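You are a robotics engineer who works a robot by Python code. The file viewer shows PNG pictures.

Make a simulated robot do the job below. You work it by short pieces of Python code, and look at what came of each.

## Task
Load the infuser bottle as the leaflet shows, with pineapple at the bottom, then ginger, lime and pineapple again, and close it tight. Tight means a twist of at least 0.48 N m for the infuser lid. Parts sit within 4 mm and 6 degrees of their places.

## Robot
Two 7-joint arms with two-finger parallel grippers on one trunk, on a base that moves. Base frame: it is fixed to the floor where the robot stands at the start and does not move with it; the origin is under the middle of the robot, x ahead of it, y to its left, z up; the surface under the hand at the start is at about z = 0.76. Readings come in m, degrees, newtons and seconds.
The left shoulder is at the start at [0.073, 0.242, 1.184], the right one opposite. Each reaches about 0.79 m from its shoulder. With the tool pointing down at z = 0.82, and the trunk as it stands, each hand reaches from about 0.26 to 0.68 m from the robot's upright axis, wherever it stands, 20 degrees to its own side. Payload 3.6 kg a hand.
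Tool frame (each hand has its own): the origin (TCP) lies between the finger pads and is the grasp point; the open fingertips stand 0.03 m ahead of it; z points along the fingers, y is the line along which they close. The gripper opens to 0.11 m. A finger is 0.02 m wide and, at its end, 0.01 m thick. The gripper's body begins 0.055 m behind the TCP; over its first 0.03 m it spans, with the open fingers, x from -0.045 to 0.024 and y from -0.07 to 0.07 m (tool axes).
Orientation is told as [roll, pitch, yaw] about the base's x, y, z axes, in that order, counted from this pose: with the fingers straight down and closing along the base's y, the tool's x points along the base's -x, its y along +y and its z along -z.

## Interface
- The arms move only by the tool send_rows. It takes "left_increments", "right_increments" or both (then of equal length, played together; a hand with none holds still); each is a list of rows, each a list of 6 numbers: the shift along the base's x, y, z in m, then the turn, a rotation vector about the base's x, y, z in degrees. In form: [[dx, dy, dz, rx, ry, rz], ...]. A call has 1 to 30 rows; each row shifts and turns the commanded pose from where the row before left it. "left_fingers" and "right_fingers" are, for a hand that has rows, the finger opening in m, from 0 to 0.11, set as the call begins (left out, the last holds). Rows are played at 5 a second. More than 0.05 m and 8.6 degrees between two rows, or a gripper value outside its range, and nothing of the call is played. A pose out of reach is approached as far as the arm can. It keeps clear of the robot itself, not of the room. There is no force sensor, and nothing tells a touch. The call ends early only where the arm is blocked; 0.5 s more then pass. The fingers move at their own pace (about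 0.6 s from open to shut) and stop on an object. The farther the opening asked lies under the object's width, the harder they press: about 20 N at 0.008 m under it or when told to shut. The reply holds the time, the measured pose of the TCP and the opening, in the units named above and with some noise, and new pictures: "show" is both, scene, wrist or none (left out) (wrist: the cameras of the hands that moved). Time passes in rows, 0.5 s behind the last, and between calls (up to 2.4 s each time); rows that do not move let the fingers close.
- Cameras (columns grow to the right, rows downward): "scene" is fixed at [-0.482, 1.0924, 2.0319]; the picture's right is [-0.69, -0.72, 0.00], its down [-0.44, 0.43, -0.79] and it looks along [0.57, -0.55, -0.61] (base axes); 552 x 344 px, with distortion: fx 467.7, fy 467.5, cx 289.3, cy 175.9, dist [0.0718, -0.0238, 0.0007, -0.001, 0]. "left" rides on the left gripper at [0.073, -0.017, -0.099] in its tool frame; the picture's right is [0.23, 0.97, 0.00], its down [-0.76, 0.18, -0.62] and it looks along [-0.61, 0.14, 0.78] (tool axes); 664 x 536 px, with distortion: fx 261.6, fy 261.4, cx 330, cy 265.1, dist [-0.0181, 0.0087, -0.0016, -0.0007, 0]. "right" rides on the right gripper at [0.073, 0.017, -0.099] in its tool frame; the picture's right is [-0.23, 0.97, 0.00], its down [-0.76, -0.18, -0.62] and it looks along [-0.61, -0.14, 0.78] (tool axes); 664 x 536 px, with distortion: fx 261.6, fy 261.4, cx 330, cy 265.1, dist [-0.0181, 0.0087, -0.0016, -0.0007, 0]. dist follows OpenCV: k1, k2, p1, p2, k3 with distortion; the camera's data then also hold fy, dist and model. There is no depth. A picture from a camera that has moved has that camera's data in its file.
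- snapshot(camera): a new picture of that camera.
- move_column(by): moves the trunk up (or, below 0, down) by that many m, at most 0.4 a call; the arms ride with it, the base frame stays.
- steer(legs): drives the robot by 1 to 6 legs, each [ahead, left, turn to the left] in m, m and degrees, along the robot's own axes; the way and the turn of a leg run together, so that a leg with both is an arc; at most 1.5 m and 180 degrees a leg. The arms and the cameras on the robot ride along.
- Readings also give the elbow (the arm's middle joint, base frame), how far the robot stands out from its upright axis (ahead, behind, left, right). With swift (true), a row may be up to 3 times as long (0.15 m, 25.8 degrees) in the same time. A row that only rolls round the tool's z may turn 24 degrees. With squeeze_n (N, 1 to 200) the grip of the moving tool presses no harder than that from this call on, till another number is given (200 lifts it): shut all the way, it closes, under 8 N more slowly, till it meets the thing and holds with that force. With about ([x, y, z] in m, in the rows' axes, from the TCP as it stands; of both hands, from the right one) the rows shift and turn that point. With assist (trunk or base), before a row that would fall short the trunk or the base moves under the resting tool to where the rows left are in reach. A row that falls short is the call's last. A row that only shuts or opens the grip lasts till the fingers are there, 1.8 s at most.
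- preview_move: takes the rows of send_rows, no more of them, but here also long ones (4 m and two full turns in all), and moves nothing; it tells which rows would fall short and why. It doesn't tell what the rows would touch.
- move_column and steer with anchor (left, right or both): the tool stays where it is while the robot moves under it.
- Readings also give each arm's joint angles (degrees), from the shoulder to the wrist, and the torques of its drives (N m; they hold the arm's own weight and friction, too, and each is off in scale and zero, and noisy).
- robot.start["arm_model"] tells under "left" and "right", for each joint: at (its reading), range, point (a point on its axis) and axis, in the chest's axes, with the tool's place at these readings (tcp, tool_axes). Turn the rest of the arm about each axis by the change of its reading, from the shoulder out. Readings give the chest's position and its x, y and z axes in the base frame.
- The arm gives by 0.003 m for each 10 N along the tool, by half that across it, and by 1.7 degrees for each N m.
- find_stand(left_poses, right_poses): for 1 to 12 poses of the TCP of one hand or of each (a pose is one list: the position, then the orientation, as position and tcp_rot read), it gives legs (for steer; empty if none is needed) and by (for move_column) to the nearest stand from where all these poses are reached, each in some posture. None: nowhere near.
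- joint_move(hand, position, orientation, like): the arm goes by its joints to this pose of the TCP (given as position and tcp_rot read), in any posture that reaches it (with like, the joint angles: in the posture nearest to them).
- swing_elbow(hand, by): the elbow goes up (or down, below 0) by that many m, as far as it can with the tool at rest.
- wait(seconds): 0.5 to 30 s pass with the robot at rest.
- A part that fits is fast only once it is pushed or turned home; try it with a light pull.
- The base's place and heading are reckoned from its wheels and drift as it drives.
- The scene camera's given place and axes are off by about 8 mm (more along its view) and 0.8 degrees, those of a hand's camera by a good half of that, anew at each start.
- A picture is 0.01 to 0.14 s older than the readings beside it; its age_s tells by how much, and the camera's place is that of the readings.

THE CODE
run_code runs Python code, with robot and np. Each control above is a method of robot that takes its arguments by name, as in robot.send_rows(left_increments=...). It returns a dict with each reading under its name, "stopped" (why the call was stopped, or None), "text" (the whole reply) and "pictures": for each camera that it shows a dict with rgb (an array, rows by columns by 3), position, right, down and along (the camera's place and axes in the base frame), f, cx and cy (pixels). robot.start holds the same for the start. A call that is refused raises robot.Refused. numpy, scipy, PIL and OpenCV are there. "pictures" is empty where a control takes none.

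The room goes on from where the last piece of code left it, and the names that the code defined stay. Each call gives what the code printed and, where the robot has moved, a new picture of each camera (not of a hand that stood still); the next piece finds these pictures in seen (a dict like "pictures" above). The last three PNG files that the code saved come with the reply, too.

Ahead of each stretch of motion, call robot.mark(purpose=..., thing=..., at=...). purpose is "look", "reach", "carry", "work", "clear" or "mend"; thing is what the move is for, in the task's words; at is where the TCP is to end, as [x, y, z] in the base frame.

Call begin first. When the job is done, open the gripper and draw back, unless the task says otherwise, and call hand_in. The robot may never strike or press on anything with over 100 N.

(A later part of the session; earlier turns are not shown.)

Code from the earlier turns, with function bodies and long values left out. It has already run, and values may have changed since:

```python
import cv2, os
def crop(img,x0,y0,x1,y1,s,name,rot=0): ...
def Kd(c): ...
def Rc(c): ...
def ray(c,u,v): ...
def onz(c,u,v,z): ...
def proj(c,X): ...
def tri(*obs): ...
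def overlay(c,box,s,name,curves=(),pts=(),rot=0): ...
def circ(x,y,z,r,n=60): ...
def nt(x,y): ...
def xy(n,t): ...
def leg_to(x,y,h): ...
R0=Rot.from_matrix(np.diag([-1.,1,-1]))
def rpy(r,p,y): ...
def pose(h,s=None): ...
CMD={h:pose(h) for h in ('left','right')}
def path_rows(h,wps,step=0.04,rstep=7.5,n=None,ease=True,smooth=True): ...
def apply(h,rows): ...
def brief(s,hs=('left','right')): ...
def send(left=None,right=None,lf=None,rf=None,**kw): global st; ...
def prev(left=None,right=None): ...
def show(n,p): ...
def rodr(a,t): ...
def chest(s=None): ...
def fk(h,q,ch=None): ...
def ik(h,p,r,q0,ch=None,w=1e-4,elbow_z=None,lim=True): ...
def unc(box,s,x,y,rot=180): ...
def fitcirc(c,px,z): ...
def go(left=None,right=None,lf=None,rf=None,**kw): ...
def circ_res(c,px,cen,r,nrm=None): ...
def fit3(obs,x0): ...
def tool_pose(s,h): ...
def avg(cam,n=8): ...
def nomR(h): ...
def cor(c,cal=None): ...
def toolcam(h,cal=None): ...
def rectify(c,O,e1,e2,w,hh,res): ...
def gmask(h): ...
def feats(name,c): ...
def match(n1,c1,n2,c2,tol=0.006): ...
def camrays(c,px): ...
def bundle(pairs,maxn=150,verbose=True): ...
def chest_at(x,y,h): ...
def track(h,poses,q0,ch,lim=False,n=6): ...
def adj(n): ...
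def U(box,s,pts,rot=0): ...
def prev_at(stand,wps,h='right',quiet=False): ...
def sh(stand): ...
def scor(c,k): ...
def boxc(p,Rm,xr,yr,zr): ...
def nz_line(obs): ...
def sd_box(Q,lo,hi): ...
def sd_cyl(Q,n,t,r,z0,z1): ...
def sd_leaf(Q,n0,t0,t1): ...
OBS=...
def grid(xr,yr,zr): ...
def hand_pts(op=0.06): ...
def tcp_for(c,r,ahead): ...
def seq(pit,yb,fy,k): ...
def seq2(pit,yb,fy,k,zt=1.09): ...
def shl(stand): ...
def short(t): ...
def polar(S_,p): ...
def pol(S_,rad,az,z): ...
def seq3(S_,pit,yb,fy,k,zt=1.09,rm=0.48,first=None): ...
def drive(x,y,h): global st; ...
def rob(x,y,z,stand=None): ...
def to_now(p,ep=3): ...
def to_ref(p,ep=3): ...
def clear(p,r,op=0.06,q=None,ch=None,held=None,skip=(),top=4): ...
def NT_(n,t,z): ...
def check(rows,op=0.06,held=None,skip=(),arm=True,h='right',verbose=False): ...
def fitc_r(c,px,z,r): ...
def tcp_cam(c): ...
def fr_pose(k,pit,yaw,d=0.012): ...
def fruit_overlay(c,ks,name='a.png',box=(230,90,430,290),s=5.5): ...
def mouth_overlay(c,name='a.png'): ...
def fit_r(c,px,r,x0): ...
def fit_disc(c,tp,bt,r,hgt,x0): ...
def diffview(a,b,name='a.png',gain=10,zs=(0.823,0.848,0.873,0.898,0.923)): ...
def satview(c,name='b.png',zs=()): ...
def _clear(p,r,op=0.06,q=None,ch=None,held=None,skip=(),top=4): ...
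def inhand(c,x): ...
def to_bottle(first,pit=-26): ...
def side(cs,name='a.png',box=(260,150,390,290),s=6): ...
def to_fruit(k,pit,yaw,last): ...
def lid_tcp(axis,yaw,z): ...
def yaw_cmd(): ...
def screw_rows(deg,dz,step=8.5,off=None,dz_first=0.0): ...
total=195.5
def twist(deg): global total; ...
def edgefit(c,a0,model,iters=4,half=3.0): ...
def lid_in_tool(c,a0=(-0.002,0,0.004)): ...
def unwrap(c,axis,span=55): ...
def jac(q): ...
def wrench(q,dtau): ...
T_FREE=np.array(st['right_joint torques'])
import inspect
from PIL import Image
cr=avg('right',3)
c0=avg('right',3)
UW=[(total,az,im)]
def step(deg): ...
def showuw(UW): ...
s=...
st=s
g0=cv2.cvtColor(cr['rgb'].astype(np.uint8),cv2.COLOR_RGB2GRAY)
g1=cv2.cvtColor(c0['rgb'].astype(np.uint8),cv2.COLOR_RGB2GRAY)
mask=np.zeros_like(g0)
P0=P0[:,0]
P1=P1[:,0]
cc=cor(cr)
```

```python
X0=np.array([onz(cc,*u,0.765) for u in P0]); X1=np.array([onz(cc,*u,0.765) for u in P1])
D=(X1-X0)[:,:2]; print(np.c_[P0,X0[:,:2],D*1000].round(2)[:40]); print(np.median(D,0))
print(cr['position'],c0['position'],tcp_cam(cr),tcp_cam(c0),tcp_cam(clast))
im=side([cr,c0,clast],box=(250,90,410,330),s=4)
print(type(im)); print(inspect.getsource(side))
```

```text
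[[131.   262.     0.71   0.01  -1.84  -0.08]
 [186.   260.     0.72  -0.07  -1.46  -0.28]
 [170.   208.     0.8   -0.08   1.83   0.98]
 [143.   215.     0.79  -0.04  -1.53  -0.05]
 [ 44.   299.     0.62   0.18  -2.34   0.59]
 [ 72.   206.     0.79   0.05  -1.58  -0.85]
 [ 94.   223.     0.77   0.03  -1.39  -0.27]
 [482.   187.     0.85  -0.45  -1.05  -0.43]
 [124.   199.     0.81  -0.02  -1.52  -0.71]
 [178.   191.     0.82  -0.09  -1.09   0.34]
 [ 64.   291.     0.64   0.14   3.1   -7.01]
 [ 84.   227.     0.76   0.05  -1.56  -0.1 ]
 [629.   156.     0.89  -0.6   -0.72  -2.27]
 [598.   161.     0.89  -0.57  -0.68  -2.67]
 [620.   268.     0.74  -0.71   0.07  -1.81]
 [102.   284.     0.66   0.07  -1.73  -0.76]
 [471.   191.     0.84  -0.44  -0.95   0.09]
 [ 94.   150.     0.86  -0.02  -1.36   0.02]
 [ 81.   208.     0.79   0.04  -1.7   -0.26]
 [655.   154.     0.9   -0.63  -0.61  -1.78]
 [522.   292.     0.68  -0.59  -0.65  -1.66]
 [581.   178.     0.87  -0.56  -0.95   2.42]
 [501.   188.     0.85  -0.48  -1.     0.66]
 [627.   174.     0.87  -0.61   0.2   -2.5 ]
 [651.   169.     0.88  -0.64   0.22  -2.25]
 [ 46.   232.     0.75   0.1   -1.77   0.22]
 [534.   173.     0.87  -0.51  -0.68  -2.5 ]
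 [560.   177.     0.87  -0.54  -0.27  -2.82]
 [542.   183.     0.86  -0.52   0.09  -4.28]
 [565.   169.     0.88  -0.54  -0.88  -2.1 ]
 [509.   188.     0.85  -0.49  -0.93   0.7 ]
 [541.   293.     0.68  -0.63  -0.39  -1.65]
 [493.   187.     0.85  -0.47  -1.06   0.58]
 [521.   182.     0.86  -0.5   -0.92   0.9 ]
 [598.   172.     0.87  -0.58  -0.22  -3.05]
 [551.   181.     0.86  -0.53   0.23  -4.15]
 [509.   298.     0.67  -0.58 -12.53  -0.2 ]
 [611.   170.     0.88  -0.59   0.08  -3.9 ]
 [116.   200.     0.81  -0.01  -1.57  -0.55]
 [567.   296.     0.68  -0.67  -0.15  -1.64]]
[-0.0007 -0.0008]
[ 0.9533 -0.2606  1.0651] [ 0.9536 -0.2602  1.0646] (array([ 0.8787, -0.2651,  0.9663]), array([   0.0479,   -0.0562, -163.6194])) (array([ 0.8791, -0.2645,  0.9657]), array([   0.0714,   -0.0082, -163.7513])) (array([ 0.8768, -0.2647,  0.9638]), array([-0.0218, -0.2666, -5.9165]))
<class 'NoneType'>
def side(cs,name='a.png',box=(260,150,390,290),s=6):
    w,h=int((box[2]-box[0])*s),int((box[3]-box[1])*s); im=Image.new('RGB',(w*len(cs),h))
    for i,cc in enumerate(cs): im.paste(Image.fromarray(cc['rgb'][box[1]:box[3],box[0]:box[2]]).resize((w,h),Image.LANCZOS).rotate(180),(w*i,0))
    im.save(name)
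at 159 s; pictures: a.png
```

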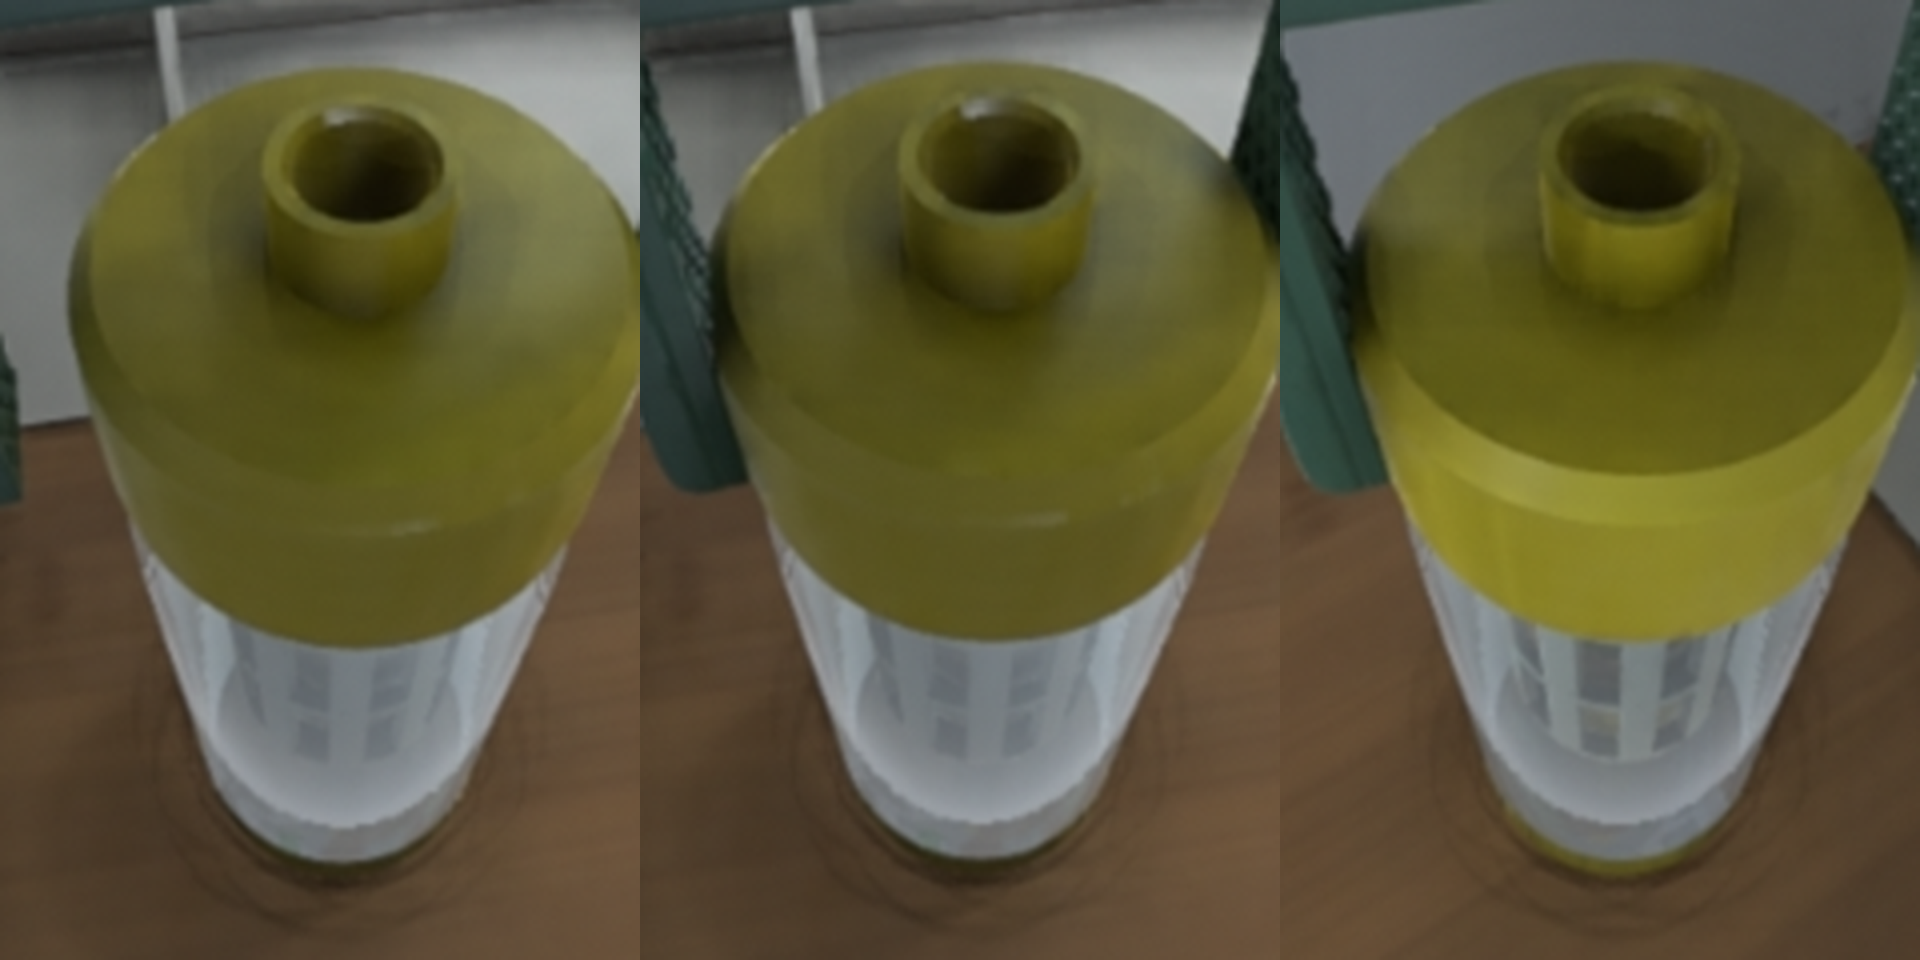

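```python
for d_ in (5,8,16,24):
    print(d_, robot.preview_move(right_increments=screw_rows(-d_,0))['text'][:300])
def push(dz,dxy=(0,0)):
    s=send(right=[[dxy[0]/2,dxy[1]/2,-dz/2,0,0,0]]*2)
    q=s['right_joint angles']; tau=np.array(s['right_joint torques']); w=wrench(q,tau-T_FREE); print('   wrench',w.round(2))
    c=avg('right',3); globals()['clast']=c; L=lid_in_tool(c); print('   lid',L, tcp_cam(c)); return w,L
w,L=push(0.005)
if L[0][2]>-0.0025:
    w,L=push(0.005)
```

```text
5 every row is in reach
8 every row is in reach
16 every row is in reach
24 every row is in reach
t 159.2 stopped: None
right [0.8769, -0.2636, 0.9647] [0.0, -0.4, -6.2] open 0.0693 | cmd [ 0.8799 -0.2653  0.9503] [ 0.  0. -6.]
   q [74.9, 99.5, -75.6, 61.5, -112.5, 99.9, 165.1] tau [-0.63, -0.03, -1.25, 1.51, 0.37, -0.34, 0.06] elbow [0.5932, -0.2868, 1.1823]
   wrench [  4.78   3.44 -31.13  -0.3    0.23  -0.16]
   lid (array([ 0.0012,  0.    , -0.0013]), 0.8913552264128313) (array([ 0.8766, -0.265 ,  0.9631]), array([-0.0422, -0.1939, -6.2801]))
t 160.0 stopped: None
right [0.8778, -0.2642, 0.9597] [0.1, -0.9, -6.7] open 0.0692 | cmd [ 0.8799 -0.2653  0.9453] [ 0.  0. -6.]
   q [74.9, 99.8, -76.6, 62.3, -111.4, 98.1, 166.5] tau [-1.03, -0.98, -3.07, 1.78, 0.65, 0.24, -0.13] elbow [0.592, -0.2878, 1.1811]
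   wrench [  3.69   2.87 -35.07   0.01   0.68   0.02]
   lid (array([-0.0028, -0.0012,  0.0085]), 1.559990953209301) (array([ 0.8764, -0.2654,  0.9601]), array([-0.0775, -0.8967, -6.5847]))
at 160 s; pictures: scene, right
```

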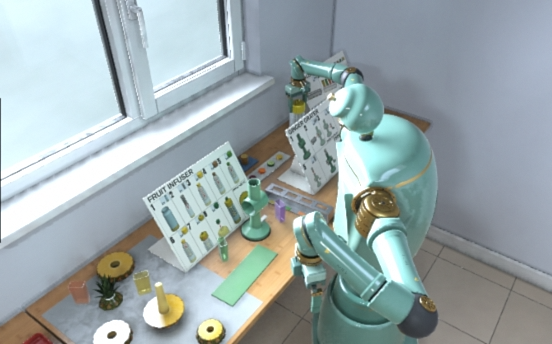

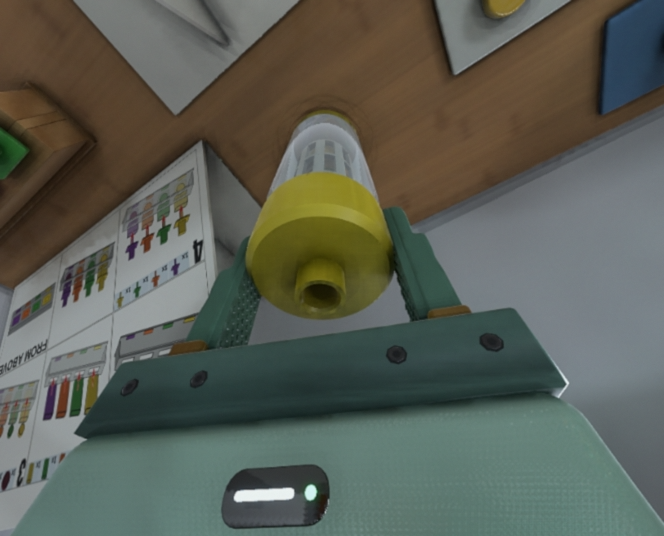

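```python
robot.mark(purpose='mend',thing='infuser lid',at=[0.878,-0.265,1.003])
s=send(right=[[-0.001,0.0,0.008,0,0,0],[-0.001,0.0,0.007,0,0,0]])
q=s['right_joint angles']; tau=np.array(s['right_joint torques']); print(wrench(q,tau-T_FREE).round(2))
rows=[[0.]*6,[0,0,0.004,0,0,6],[0,0,0.008,0,0,8.4],[0,0,0.009,0,0,8.4],[0,0,0.009,0,0,8.4],[0,0,0.008,0,0,8.4],[0,0,0.005,0,0,8.4]]
check(rows,0.09,skip=('bottle',))
s=go(right=rows,rf=0.088)
c1=avg('right',5); print(tcp_cam(c1))
t=toolcam('right'); t['rgb']=c1['rgb']
L=lid_in_tool(c1,(0,0,0.038)); print(L)
Image.fromarray(c1['rgb'][::-1,::-1].astype(np.uint8)).resize((1328,1072),Image.LANCZOS).save('r.png')
```

```text
t 160.7 stopped: None
right [0.8786, -0.2643, 0.96] [0.0, -0.5, -6.3] open 0.0693 | cmd [ 0.8779 -0.2653  0.9603] [ 0.  0. -6.]
   q [74.5, 99.9, -75.6, 62.4, -112.1, 99.3, 165.8] tau [3.85, 7.14, 5.27, -0.05, 0.02, -0.16, -0.09] elbow [0.5918, -0.2849, 1.1832]
[ 2.14  1.37 -3.58 -0.33  0.25 -0.01]
clearances [(0.045, ('body', 'sill'), 0), (0.054, ('fing', 'lolleaf'), 2), (0.059, ('body', 'lolleaf'), 1), (0.06, ('cam', 'grleaf'), 1), (0.069, ('flange', 'sill'), 0), (0.071, ('body', 'wall'), 6)] q end [  70.  100.  -64.   62. -119.  109.  112.]
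every row is in reach
t 162.8 stopped: None
right [0.8785, -0.2641, 1.0018] [0.0, -0.1, 41.9] open 0.0877 | cmd [ 0.8779 -0.2653  1.0033] [ 0.  0. 42.]
   q [70.2, 100.9, -63.9, 62.3, -119.0, 109.2, 113.0] tau [4.01, 8.8, 5.95, -0.05, 0.12, -0.05, -0.07] elbow [0.5879, -0.2872, 1.1906]
(array([ 0.8775, -0.2657,  1.0024]), array([ 0.0192, -0.0673, 41.8671]))
(array([0.0015, 0.0013, 0.0358]), 0.9162620717027375)
at 163 s; pictures: scene, right, left, r.png
```

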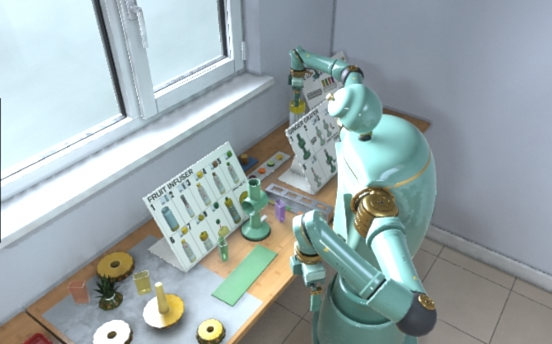

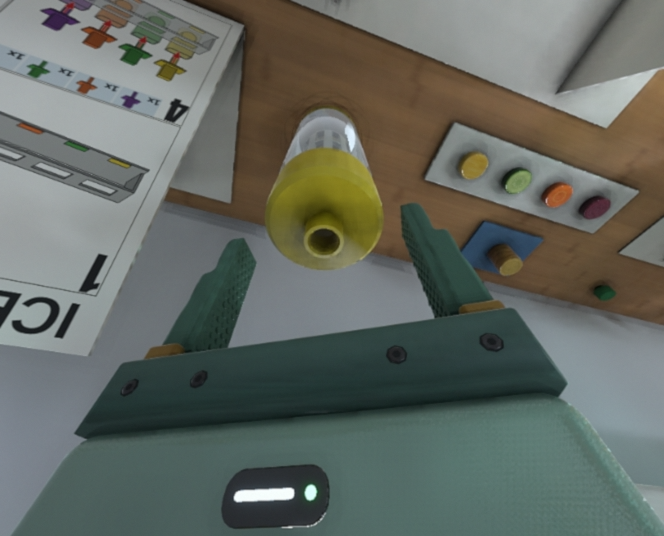

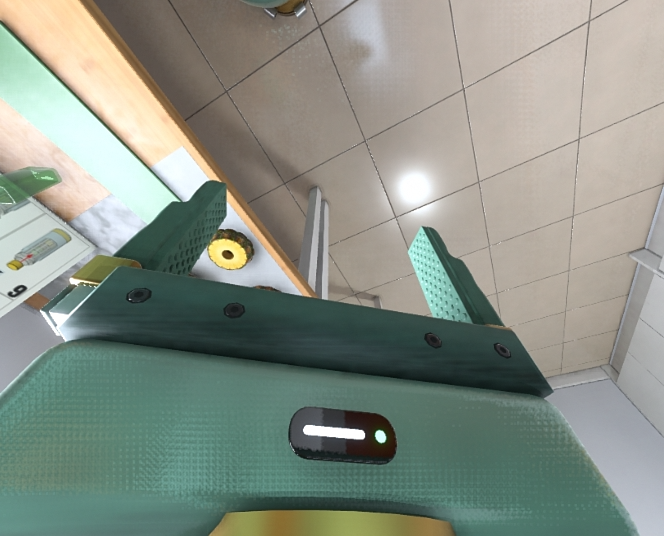

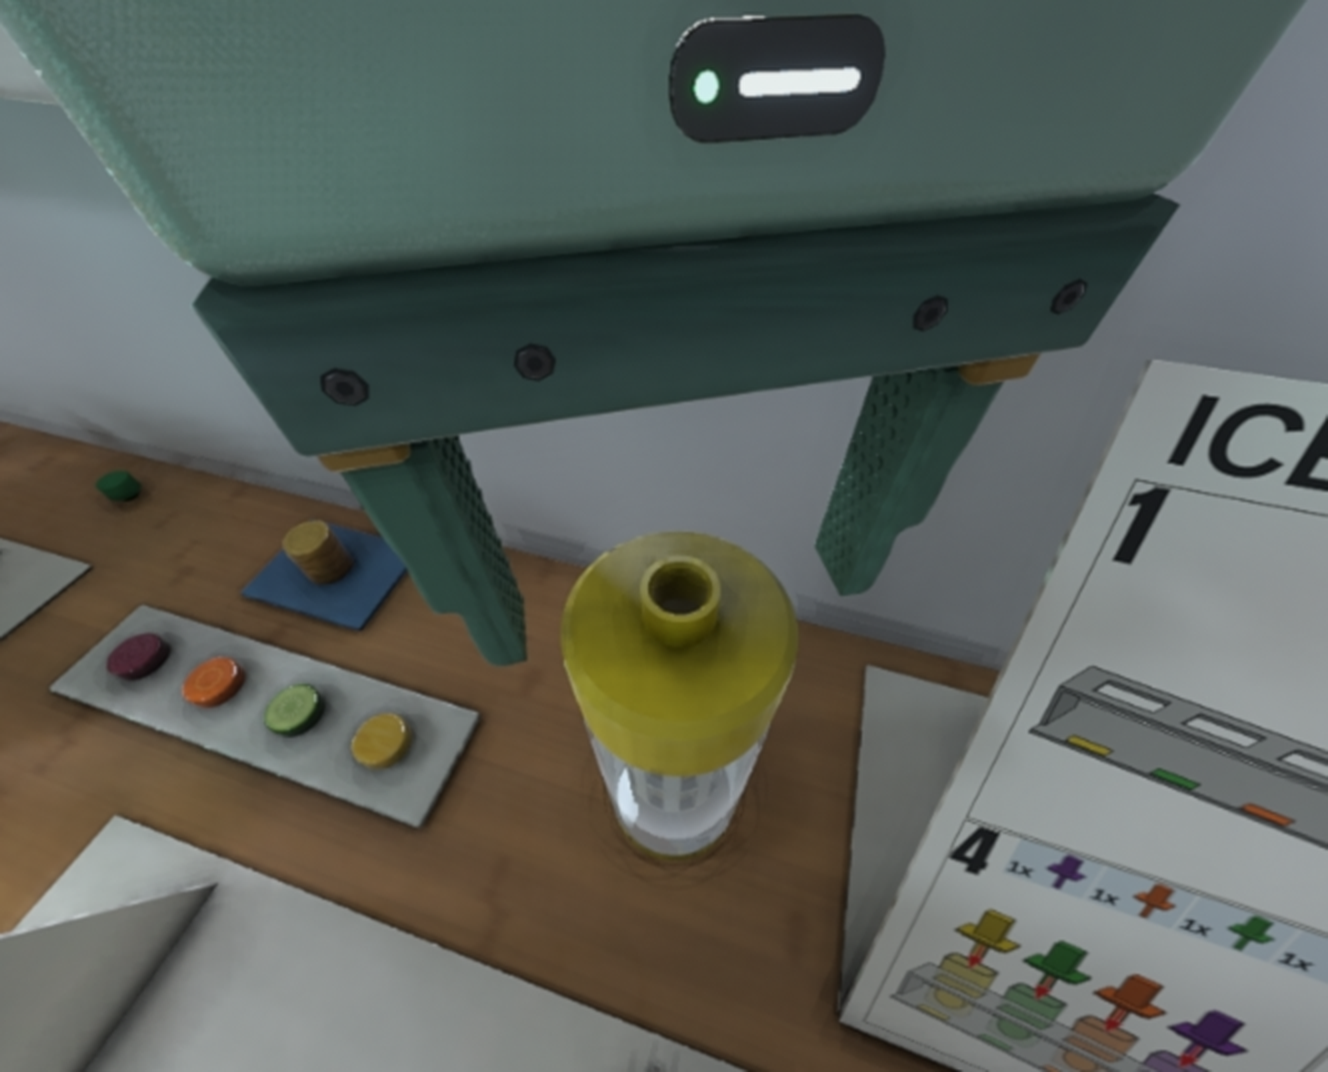

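```python
robot.mark(purpose='work',thing='infuser lid',at=[0.877,-0.264,0.996])
dy=(CMD['right'][1]*R0).apply([0.0003,0.0013,0])
s=send(right=[[dy[0],dy[1],0,0,0,0],[0.]*6,[0,0,-0.004,0,0,0],[0,0,-0.005,0,0,0],[0,0,-0.004,0,0,0],[0,0,-0.003,0,0,0]],rf=0.040)
T_FREE2=np.array([4.4,8.85,5.9,-0.25,0.12,-0.04,-0.08])
q=s['right_joint angles']; tau=np.array(s['right_joint torques']); print(wrench(q,tau-T_FREE2).round(2))
c2=avg('right',5); print(tcp_cam(c2), lid_in_tool(c2,(0.001,0,0.03)))
side([c1,c2],box=(230,80,430,320),s=4)
```

```text
t 164.2 stopped: None
right [0.8756, -0.2619, 0.9958] [-0.1, -0.4, 41.9] open 0.04 | cmd [ 0.8768 -0.2645  0.9873] [ 0.  0. 42.]
   q [70.4, 101.2, -66.0, 63.0, -116.7, 106.6, 114.5] tau [-0.55, 3.53, -1.48, 1.8, 0.45, 0.22, -0.08] elbow [0.5918, -0.2852, 1.1891]
[ -7.62   1.42 -25.92  -0.06  -1.11   0.01]
(array([ 0.8743, -0.2639,  0.9962]), array([-0.2025, -0.3022, 41.8456])) (array([ 0.0014, -0.0009,  0.0304]), 1.173229038259644)
at 164 s; pictures: scene, right, a.png
```

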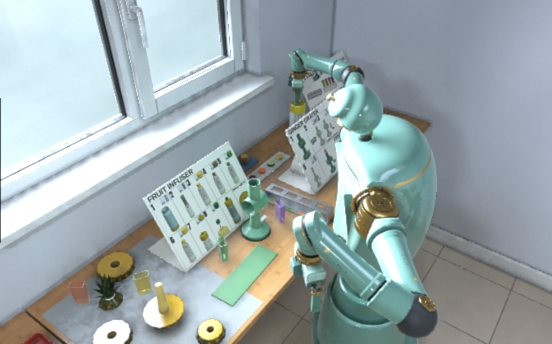

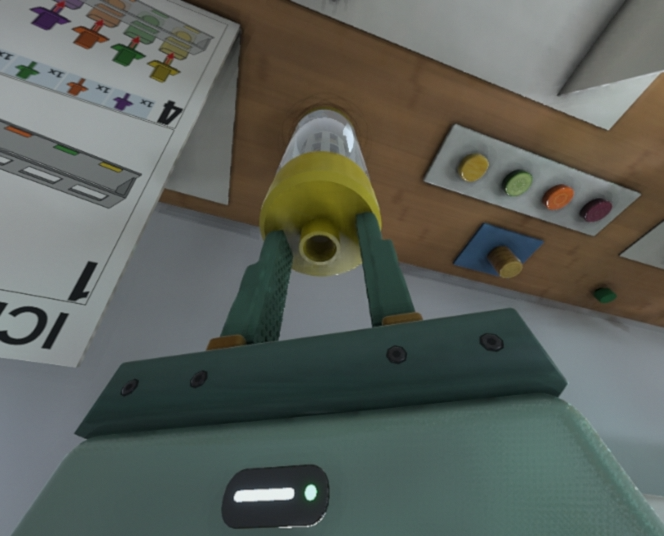

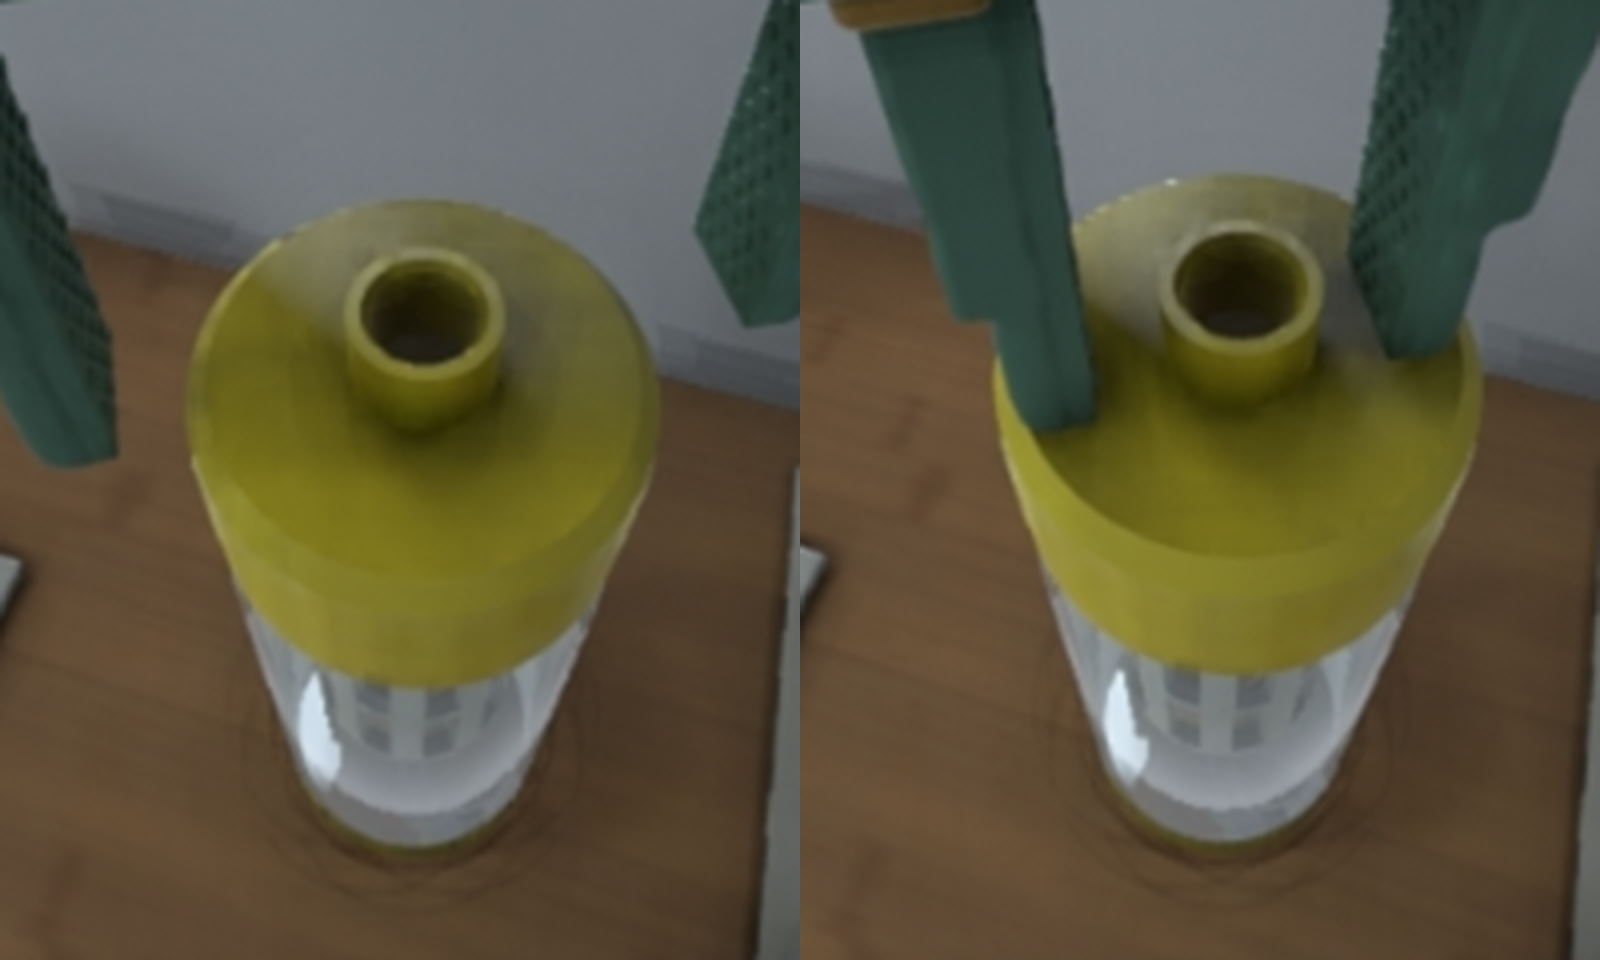

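```python
T_FREE=T_FREE2
s=send(right=[[0.001,-0.0005,-0.005,0,0,0],[0.001,-0.0005,-0.0045,0,0,0]])
q=s['right_joint angles']; tau=np.array(s['right_joint torques']); w=wrench(q,tau-T_FREE); print(w.round(2))
c3=avg('right',5); print(tcp_cam(c3), lid_in_tool(c3,(0.001,0,0.03)))
side([c1,c2,c3],box=(230,80,430,320),s=3)
```

```text
t 164.9 stopped: None
right [0.8759, -0.2622, 0.9956] [-0.1, -0.6, 41.9] open 0.04 | cmd [ 0.8788 -0.2655  0.9778] [ 0.  0. 42.]
   q [70.3, 100.7, -66.0, 61.8, -116.5, 106.4, 113.9] tau [-4.07, -1.18, -5.81, 0.72, -0.07, 0.16, -0.06] elbow [0.5893, -0.2851, 1.1898]
[  0.04  -1.64 -42.45   0.11   0.26  -0.02]
(array([ 0.8751, -0.2642,  0.9958]), array([-0.1621, -0.5521, 41.8567])) (array([ 0.0015, -0.0009,  0.0304]), 1.270783058936857)
at 165 s; pictures: scene, a.png
```

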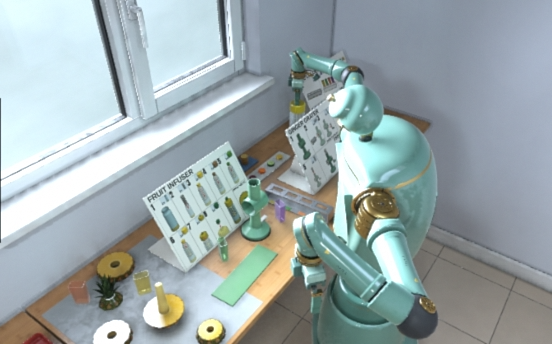

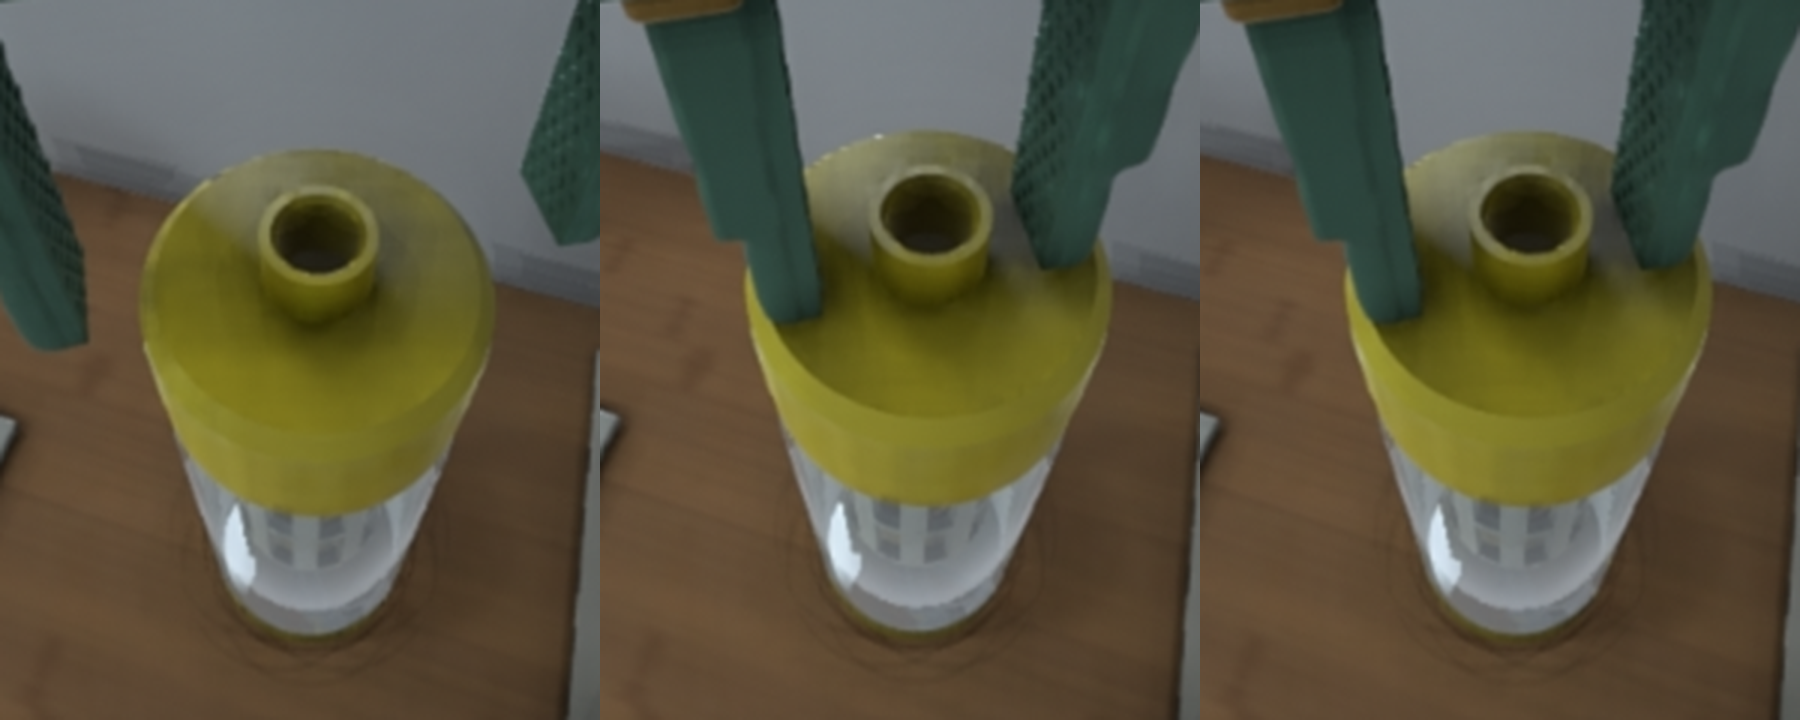

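```python
OFF=np.array([0.0005,-0.0009,0]); AX=np.array([0.8760,-0.2655])
UW=[(total,)+unwrap(c3,AX)]
def step(deg):
    lag,t7=twist(deg)
    q=st['right_joint angles']; tau=np.array(st['right_joint torques']); print('   wrench',wrench(q,tau-T_FREE).round(2))
    c=avg('right',4); az,im=unwrap(c,AX); UW.append((total,az,im)); print('   lid',lid_in_tool(c,(0.001,0,0.03)),tcp_cam(c))
    globals()['clast']=c
    return lag,t7
for i in range(2):
    lag,t7=step(8.4)
    if t7>0.62: break
showuw(UW)
```

```text
total 783 lag 0.30 t7 0.33 q7 121.7 pos [0.8756, -0.2636, 0.9964] cmdz 0.9777 open 0.04 tau [-3.92, -1.2, -6.28, 1.45, 0.32, 0.48, 0.33] None
   wrench [ -4.43   0.62 -43.84   0.01  -0.48  -0.41]
   lid (array([ 0.0017, -0.0011,  0.0304]), 1.1439646948880051) (array([ 0.8751, -0.2646,  0.9953]), array([-0.0009, -0.4524, 33.8918]))
total 791 lag 0.40 t7 0.39 q7 129.8 pos [0.8759, -0.2636, 0.9958] cmdz 0.9776 open 0.04 tau [-3.03, -2.31, -6.27, 1.74, 0.36, 0.03, 0.39] None
   wrench [ -2.12   1.83 -45.29  -0.07  -0.72  -0.46]
   lid (array([ 0.0017, -0.0011,  0.0304]), 0.9618250858837265) (array([ 0.875 , -0.2655,  0.9946]), array([-0.0836, -0.2172, 25.6231]))
at 166 s; pictures: scene, right, uw.png
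```

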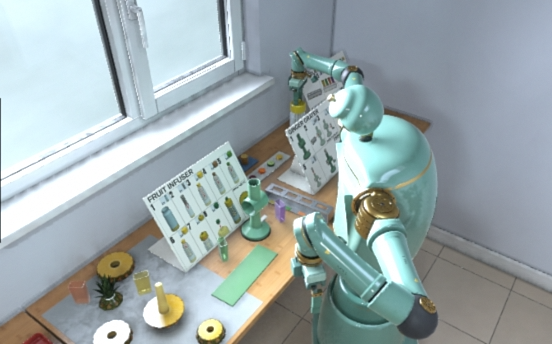

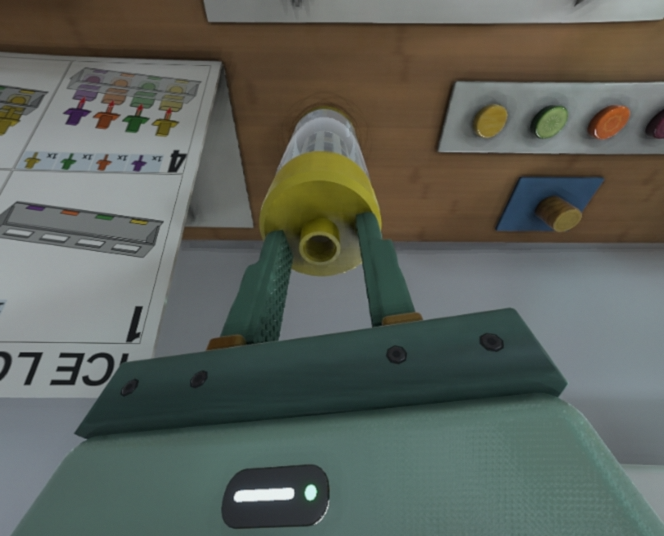

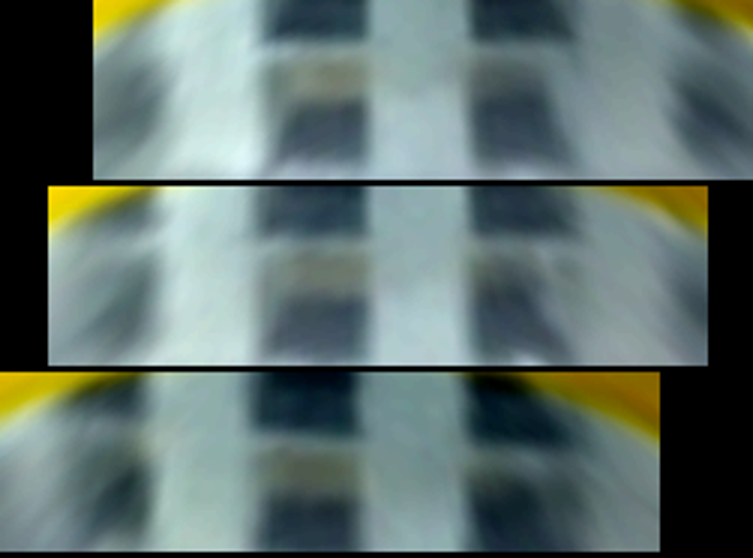

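```python
c4=avg('right',24)
def enh(c,box=(250,140,395,285),s=6):
    g=c['rgb'].astype(np.float32)[box[1]:box[3],box[0]:box[2]]; g=g[...,0]+g[...,1]
    g=cv2.resize(g,None,fx=s,fy=s,interpolation=cv2.INTER_CUBIC); h=(cv2.GaussianBlur(g,(0,0),3)-cv2.GaussianBlur(g,(0,0),14))/cv2.GaussianBlur(g,(0,0),14)
    return np.clip(128+h*2500,0,255).astype(np.uint8)[::-1,::-1]
Image.fromarray(np.hstack([enh(c3),enh(c4)])).save('a.png')
side([c3,c4],name='b.png',box=(250,140,395,285),s=6)
```

```text
at 166 s; pictures: a.png, b.png
```

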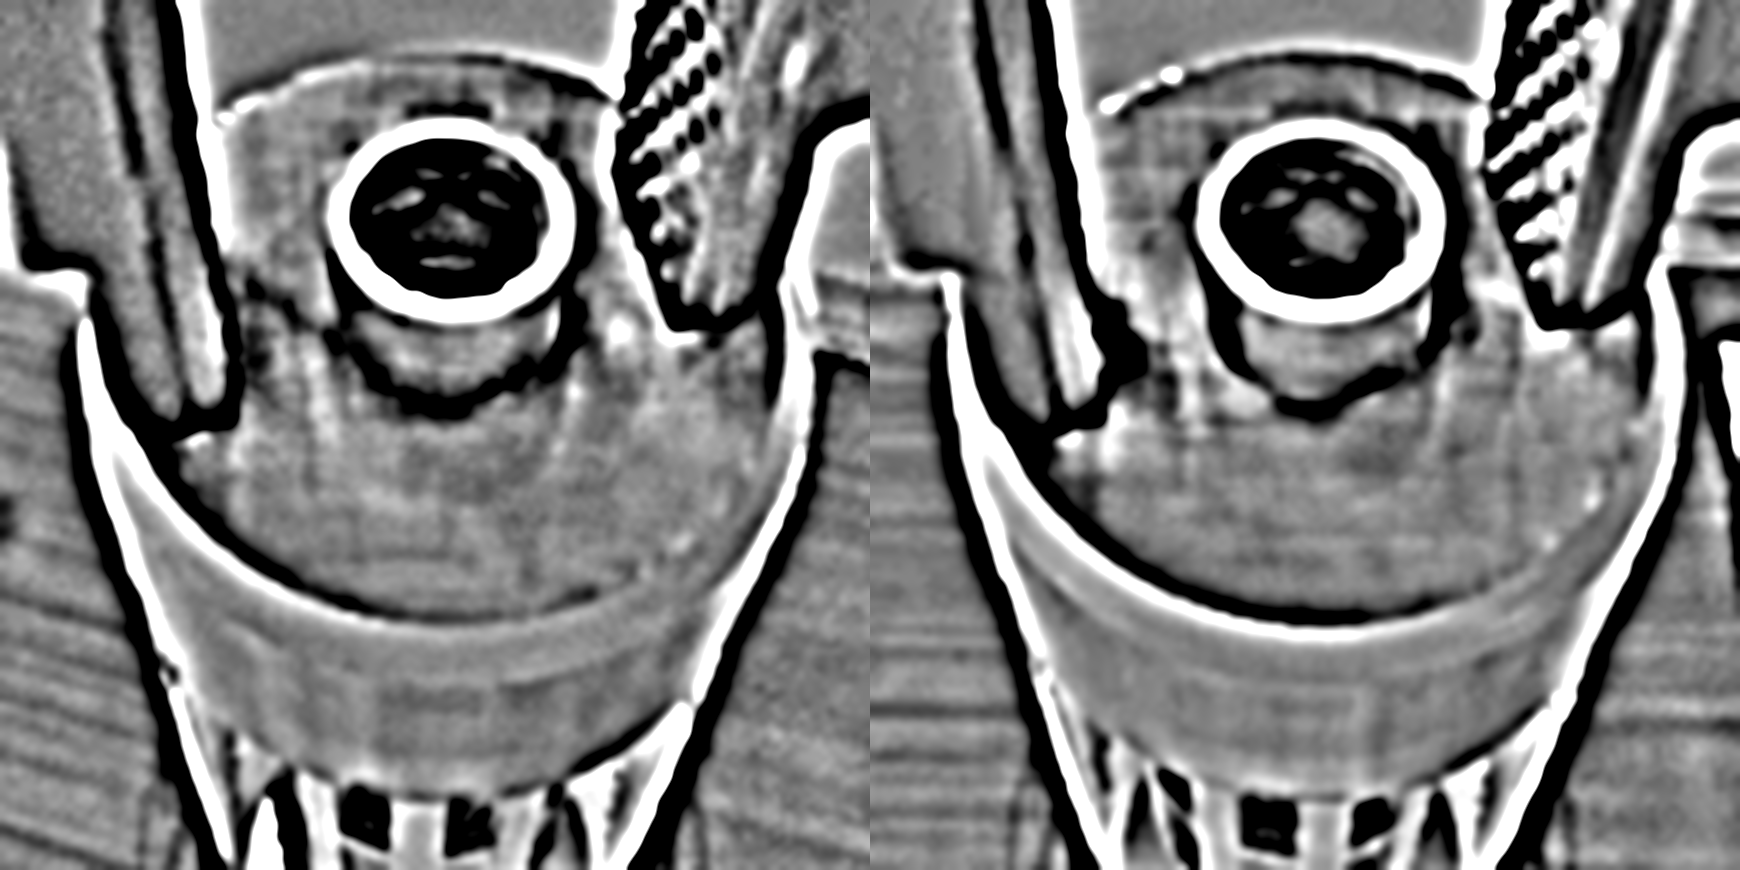

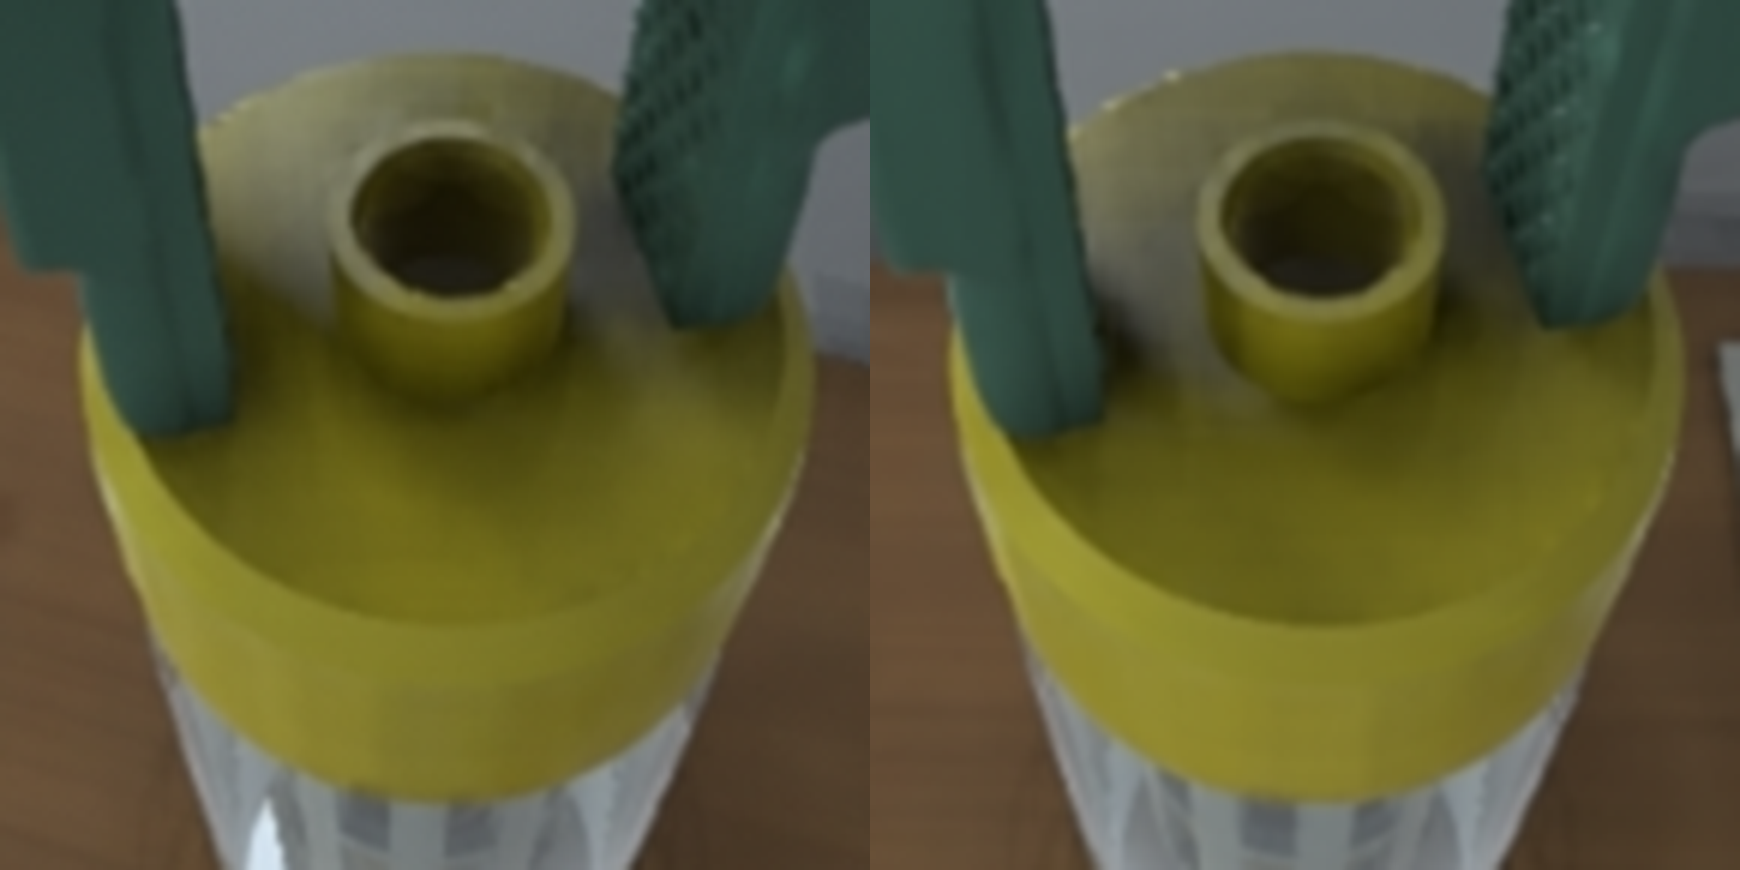

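```python
for i in range(2):
    lag,t7=step(8.4)
    if t7>0.62 or t7<0.41: break
showuw(UW)
```

```text
total 800 lag 0.60 t7 0.36 q7 137.9 pos [0.8757, -0.2626, 0.9961] cmdz 0.9774 open 0.04 tau [-3.54, -2.73, -6.04, 1.63, 0.61, -0.24, 0.36] None
   wrench [  5.11   4.88 -48.43  -0.25   0.03  -0.44]
   lid (array([ 0.0017, -0.0013,  0.0306]), 0.9501895231290513) (array([ 0.8737, -0.2634,  0.9948]), array([-0.0796, -0.5785, 17.3506]))
at 167 s; pictures: scene, right, uw.png
```

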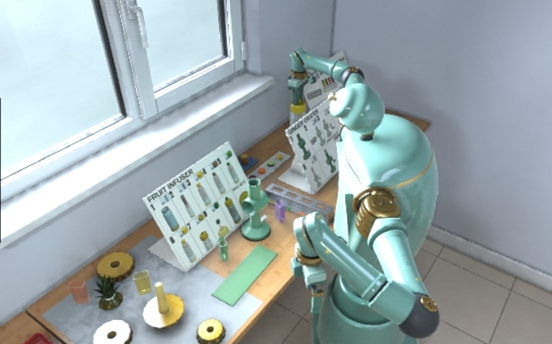

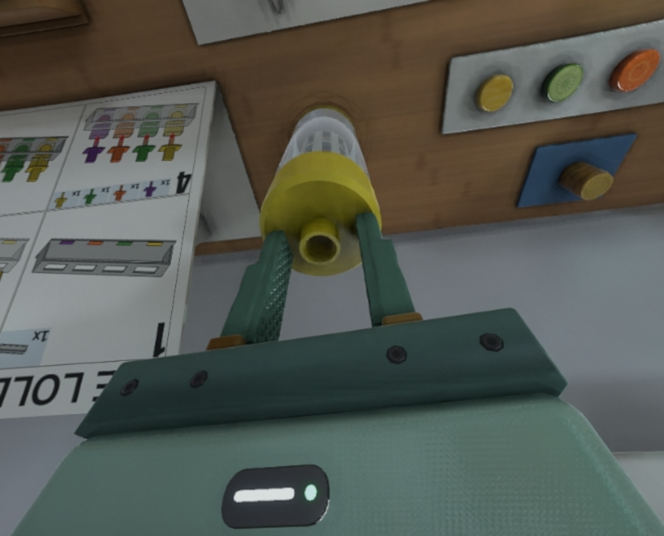

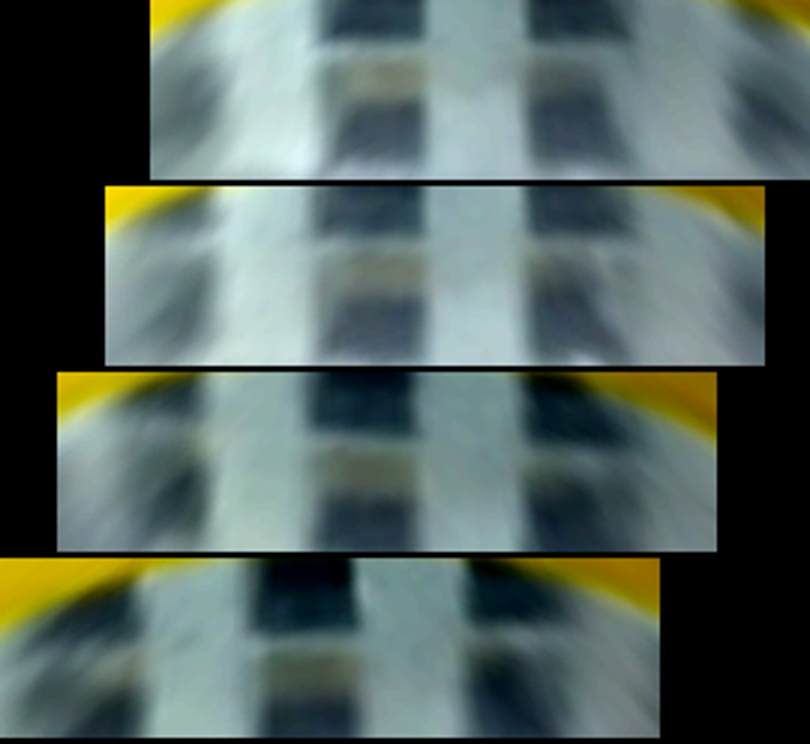

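```python
s=send(right=[[0.0007,-0.0005,-0.0035,0,0,0],[0.0007,-0.0005,-0.0033,0,0,0]])
q=s['right_joint angles']; tau=np.array(s['right_joint torques']); w=wrench(q,tau-T_FREE); print(w.round(2))
c5=avg('right',4); L=lid_in_tool(c5,(0.001,0,0.03)); print(tcp_cam(c5), L)
UW=[UW[-1],(total,)+unwrap(c5,AX)]
if -w[2]<72 and abs(L[0][2]-0.0304)<0.002:
    for i in range(2):
        lag,t7=step(8.4)
        if t7>0.62: break
showuw(UW)
```

```text
!!! clock: 167.7
left_position: [0.0256, 0.5124, 1.0801]
left_tcp_rot: [-0.1, 0.4, 61.7]
left_opening: 0.1102
left_joint angles: [107.8, 101.4, -71.6, 138.6, 163.5, -139.7, 108.1]
left_joint torques: [4.04, -1.71, 4.6, -2.64, -0.1, 0.19, -0.06]
left_elbow: [-0.235, 0.4516, 1.1687]
right_position: [0.8782, -0.2642, 0.9954]
right_tcp_rot: [0.1, -0.2, 17.4]
right_opening: 0.0399
right_joint angles: [78.3, 99.7, -71.1, 61.3, -120.9, 109.3, 137.1]
right_joint torques: [3.14, 5.9, 3.55, 0.63, 0.39, 0.2, -0.07]
right_elbow: [0.5916, -0.2879, 1.1814]
right joints allow a turn about the tool's z of: [30.0, -310.0]
trunk travel left (down, up): [-0.282, 0.481]
robot x, y, heading: [0.1412, 0.0449, 47.6]
stands out: [0.322, 0.304, 0.623, 0.812]
chest position: [0.18, 0.0892, 1.1693]
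chest axes: [[0.6666, 0.7272, -0.1637], [-0.7373, 0.6755, -0.0018], [0.1093, 0.1219, 0.9865]]
stopped in row 2 (right hand): the arm was blocked; the commanded pose is now the measured one
t 167.7 stopped: stopped in row 2 (right hand): the arm was blocked; the commanded pose is now the measured one
right [0.8782, -0.2642, 0.9954] [0.1, -0.2, 17.4] open 0.0399 | cmd [ 0.8807 -0.2665  0.9706] [ 0.   0.  16.8]
   q [78.3, 99.7, -71.1, 61.3, -120.9, 109.3, 137.1] tau [3.14, 5.9, 3.55, 0.63, 0.39, 0.2, -0.07] elbow [0.5916, -0.2879, 1.1814]
[ 0.03  2.5  -8.7  -0.19  0.14 -0.01]
(array([ 0.8779, -0.2658,  0.9954]), array([ 0.1606, -0.1327, 17.2445])) (array([ 0.0045, -0.0004,  0.0307]), 1.2850415556833281)
total 808 lag 1.00 t7 0.13 q7 145.6 pos [0.8786, -0.2651, 0.9973] cmdz 0.9705 open 0.0403 tau [2.98, 4.6, 2.9, 0.53, 0.34, -0.19, 0.13] None
   wrench [  3.3    3.   -12.81  -0.22   0.1   -0.21]
   lid (array([ 0.0046, -0.0006,  0.0308]), 1.0751133748339332) (array([ 0.8776, -0.2652,  0.9955]), array([ 0.0212, -0.1593,  9.3416]))
total 816 lag 0.80 t7 0.18 q7 154.2 pos [0.8783, -0.2646, 0.9973] cmdz 0.9704 open 0.0403 tau [2.68, 4.62, 2.13, 0.43, 0.2, -0.07, 0.18] None
   wrench [  2.69   2.63 -14.39  -0.3    0.16  -0.26]
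   lid (array([ 0.0046, -0.0006,  0.0308]), 1.1435594705082293) (array([ 0.8774, -0.2653,  0.9964]), array([ 0.0201, -0.164 ,  0.7685]))
at 169 s; pictures: scene, right, left, uw.png
```

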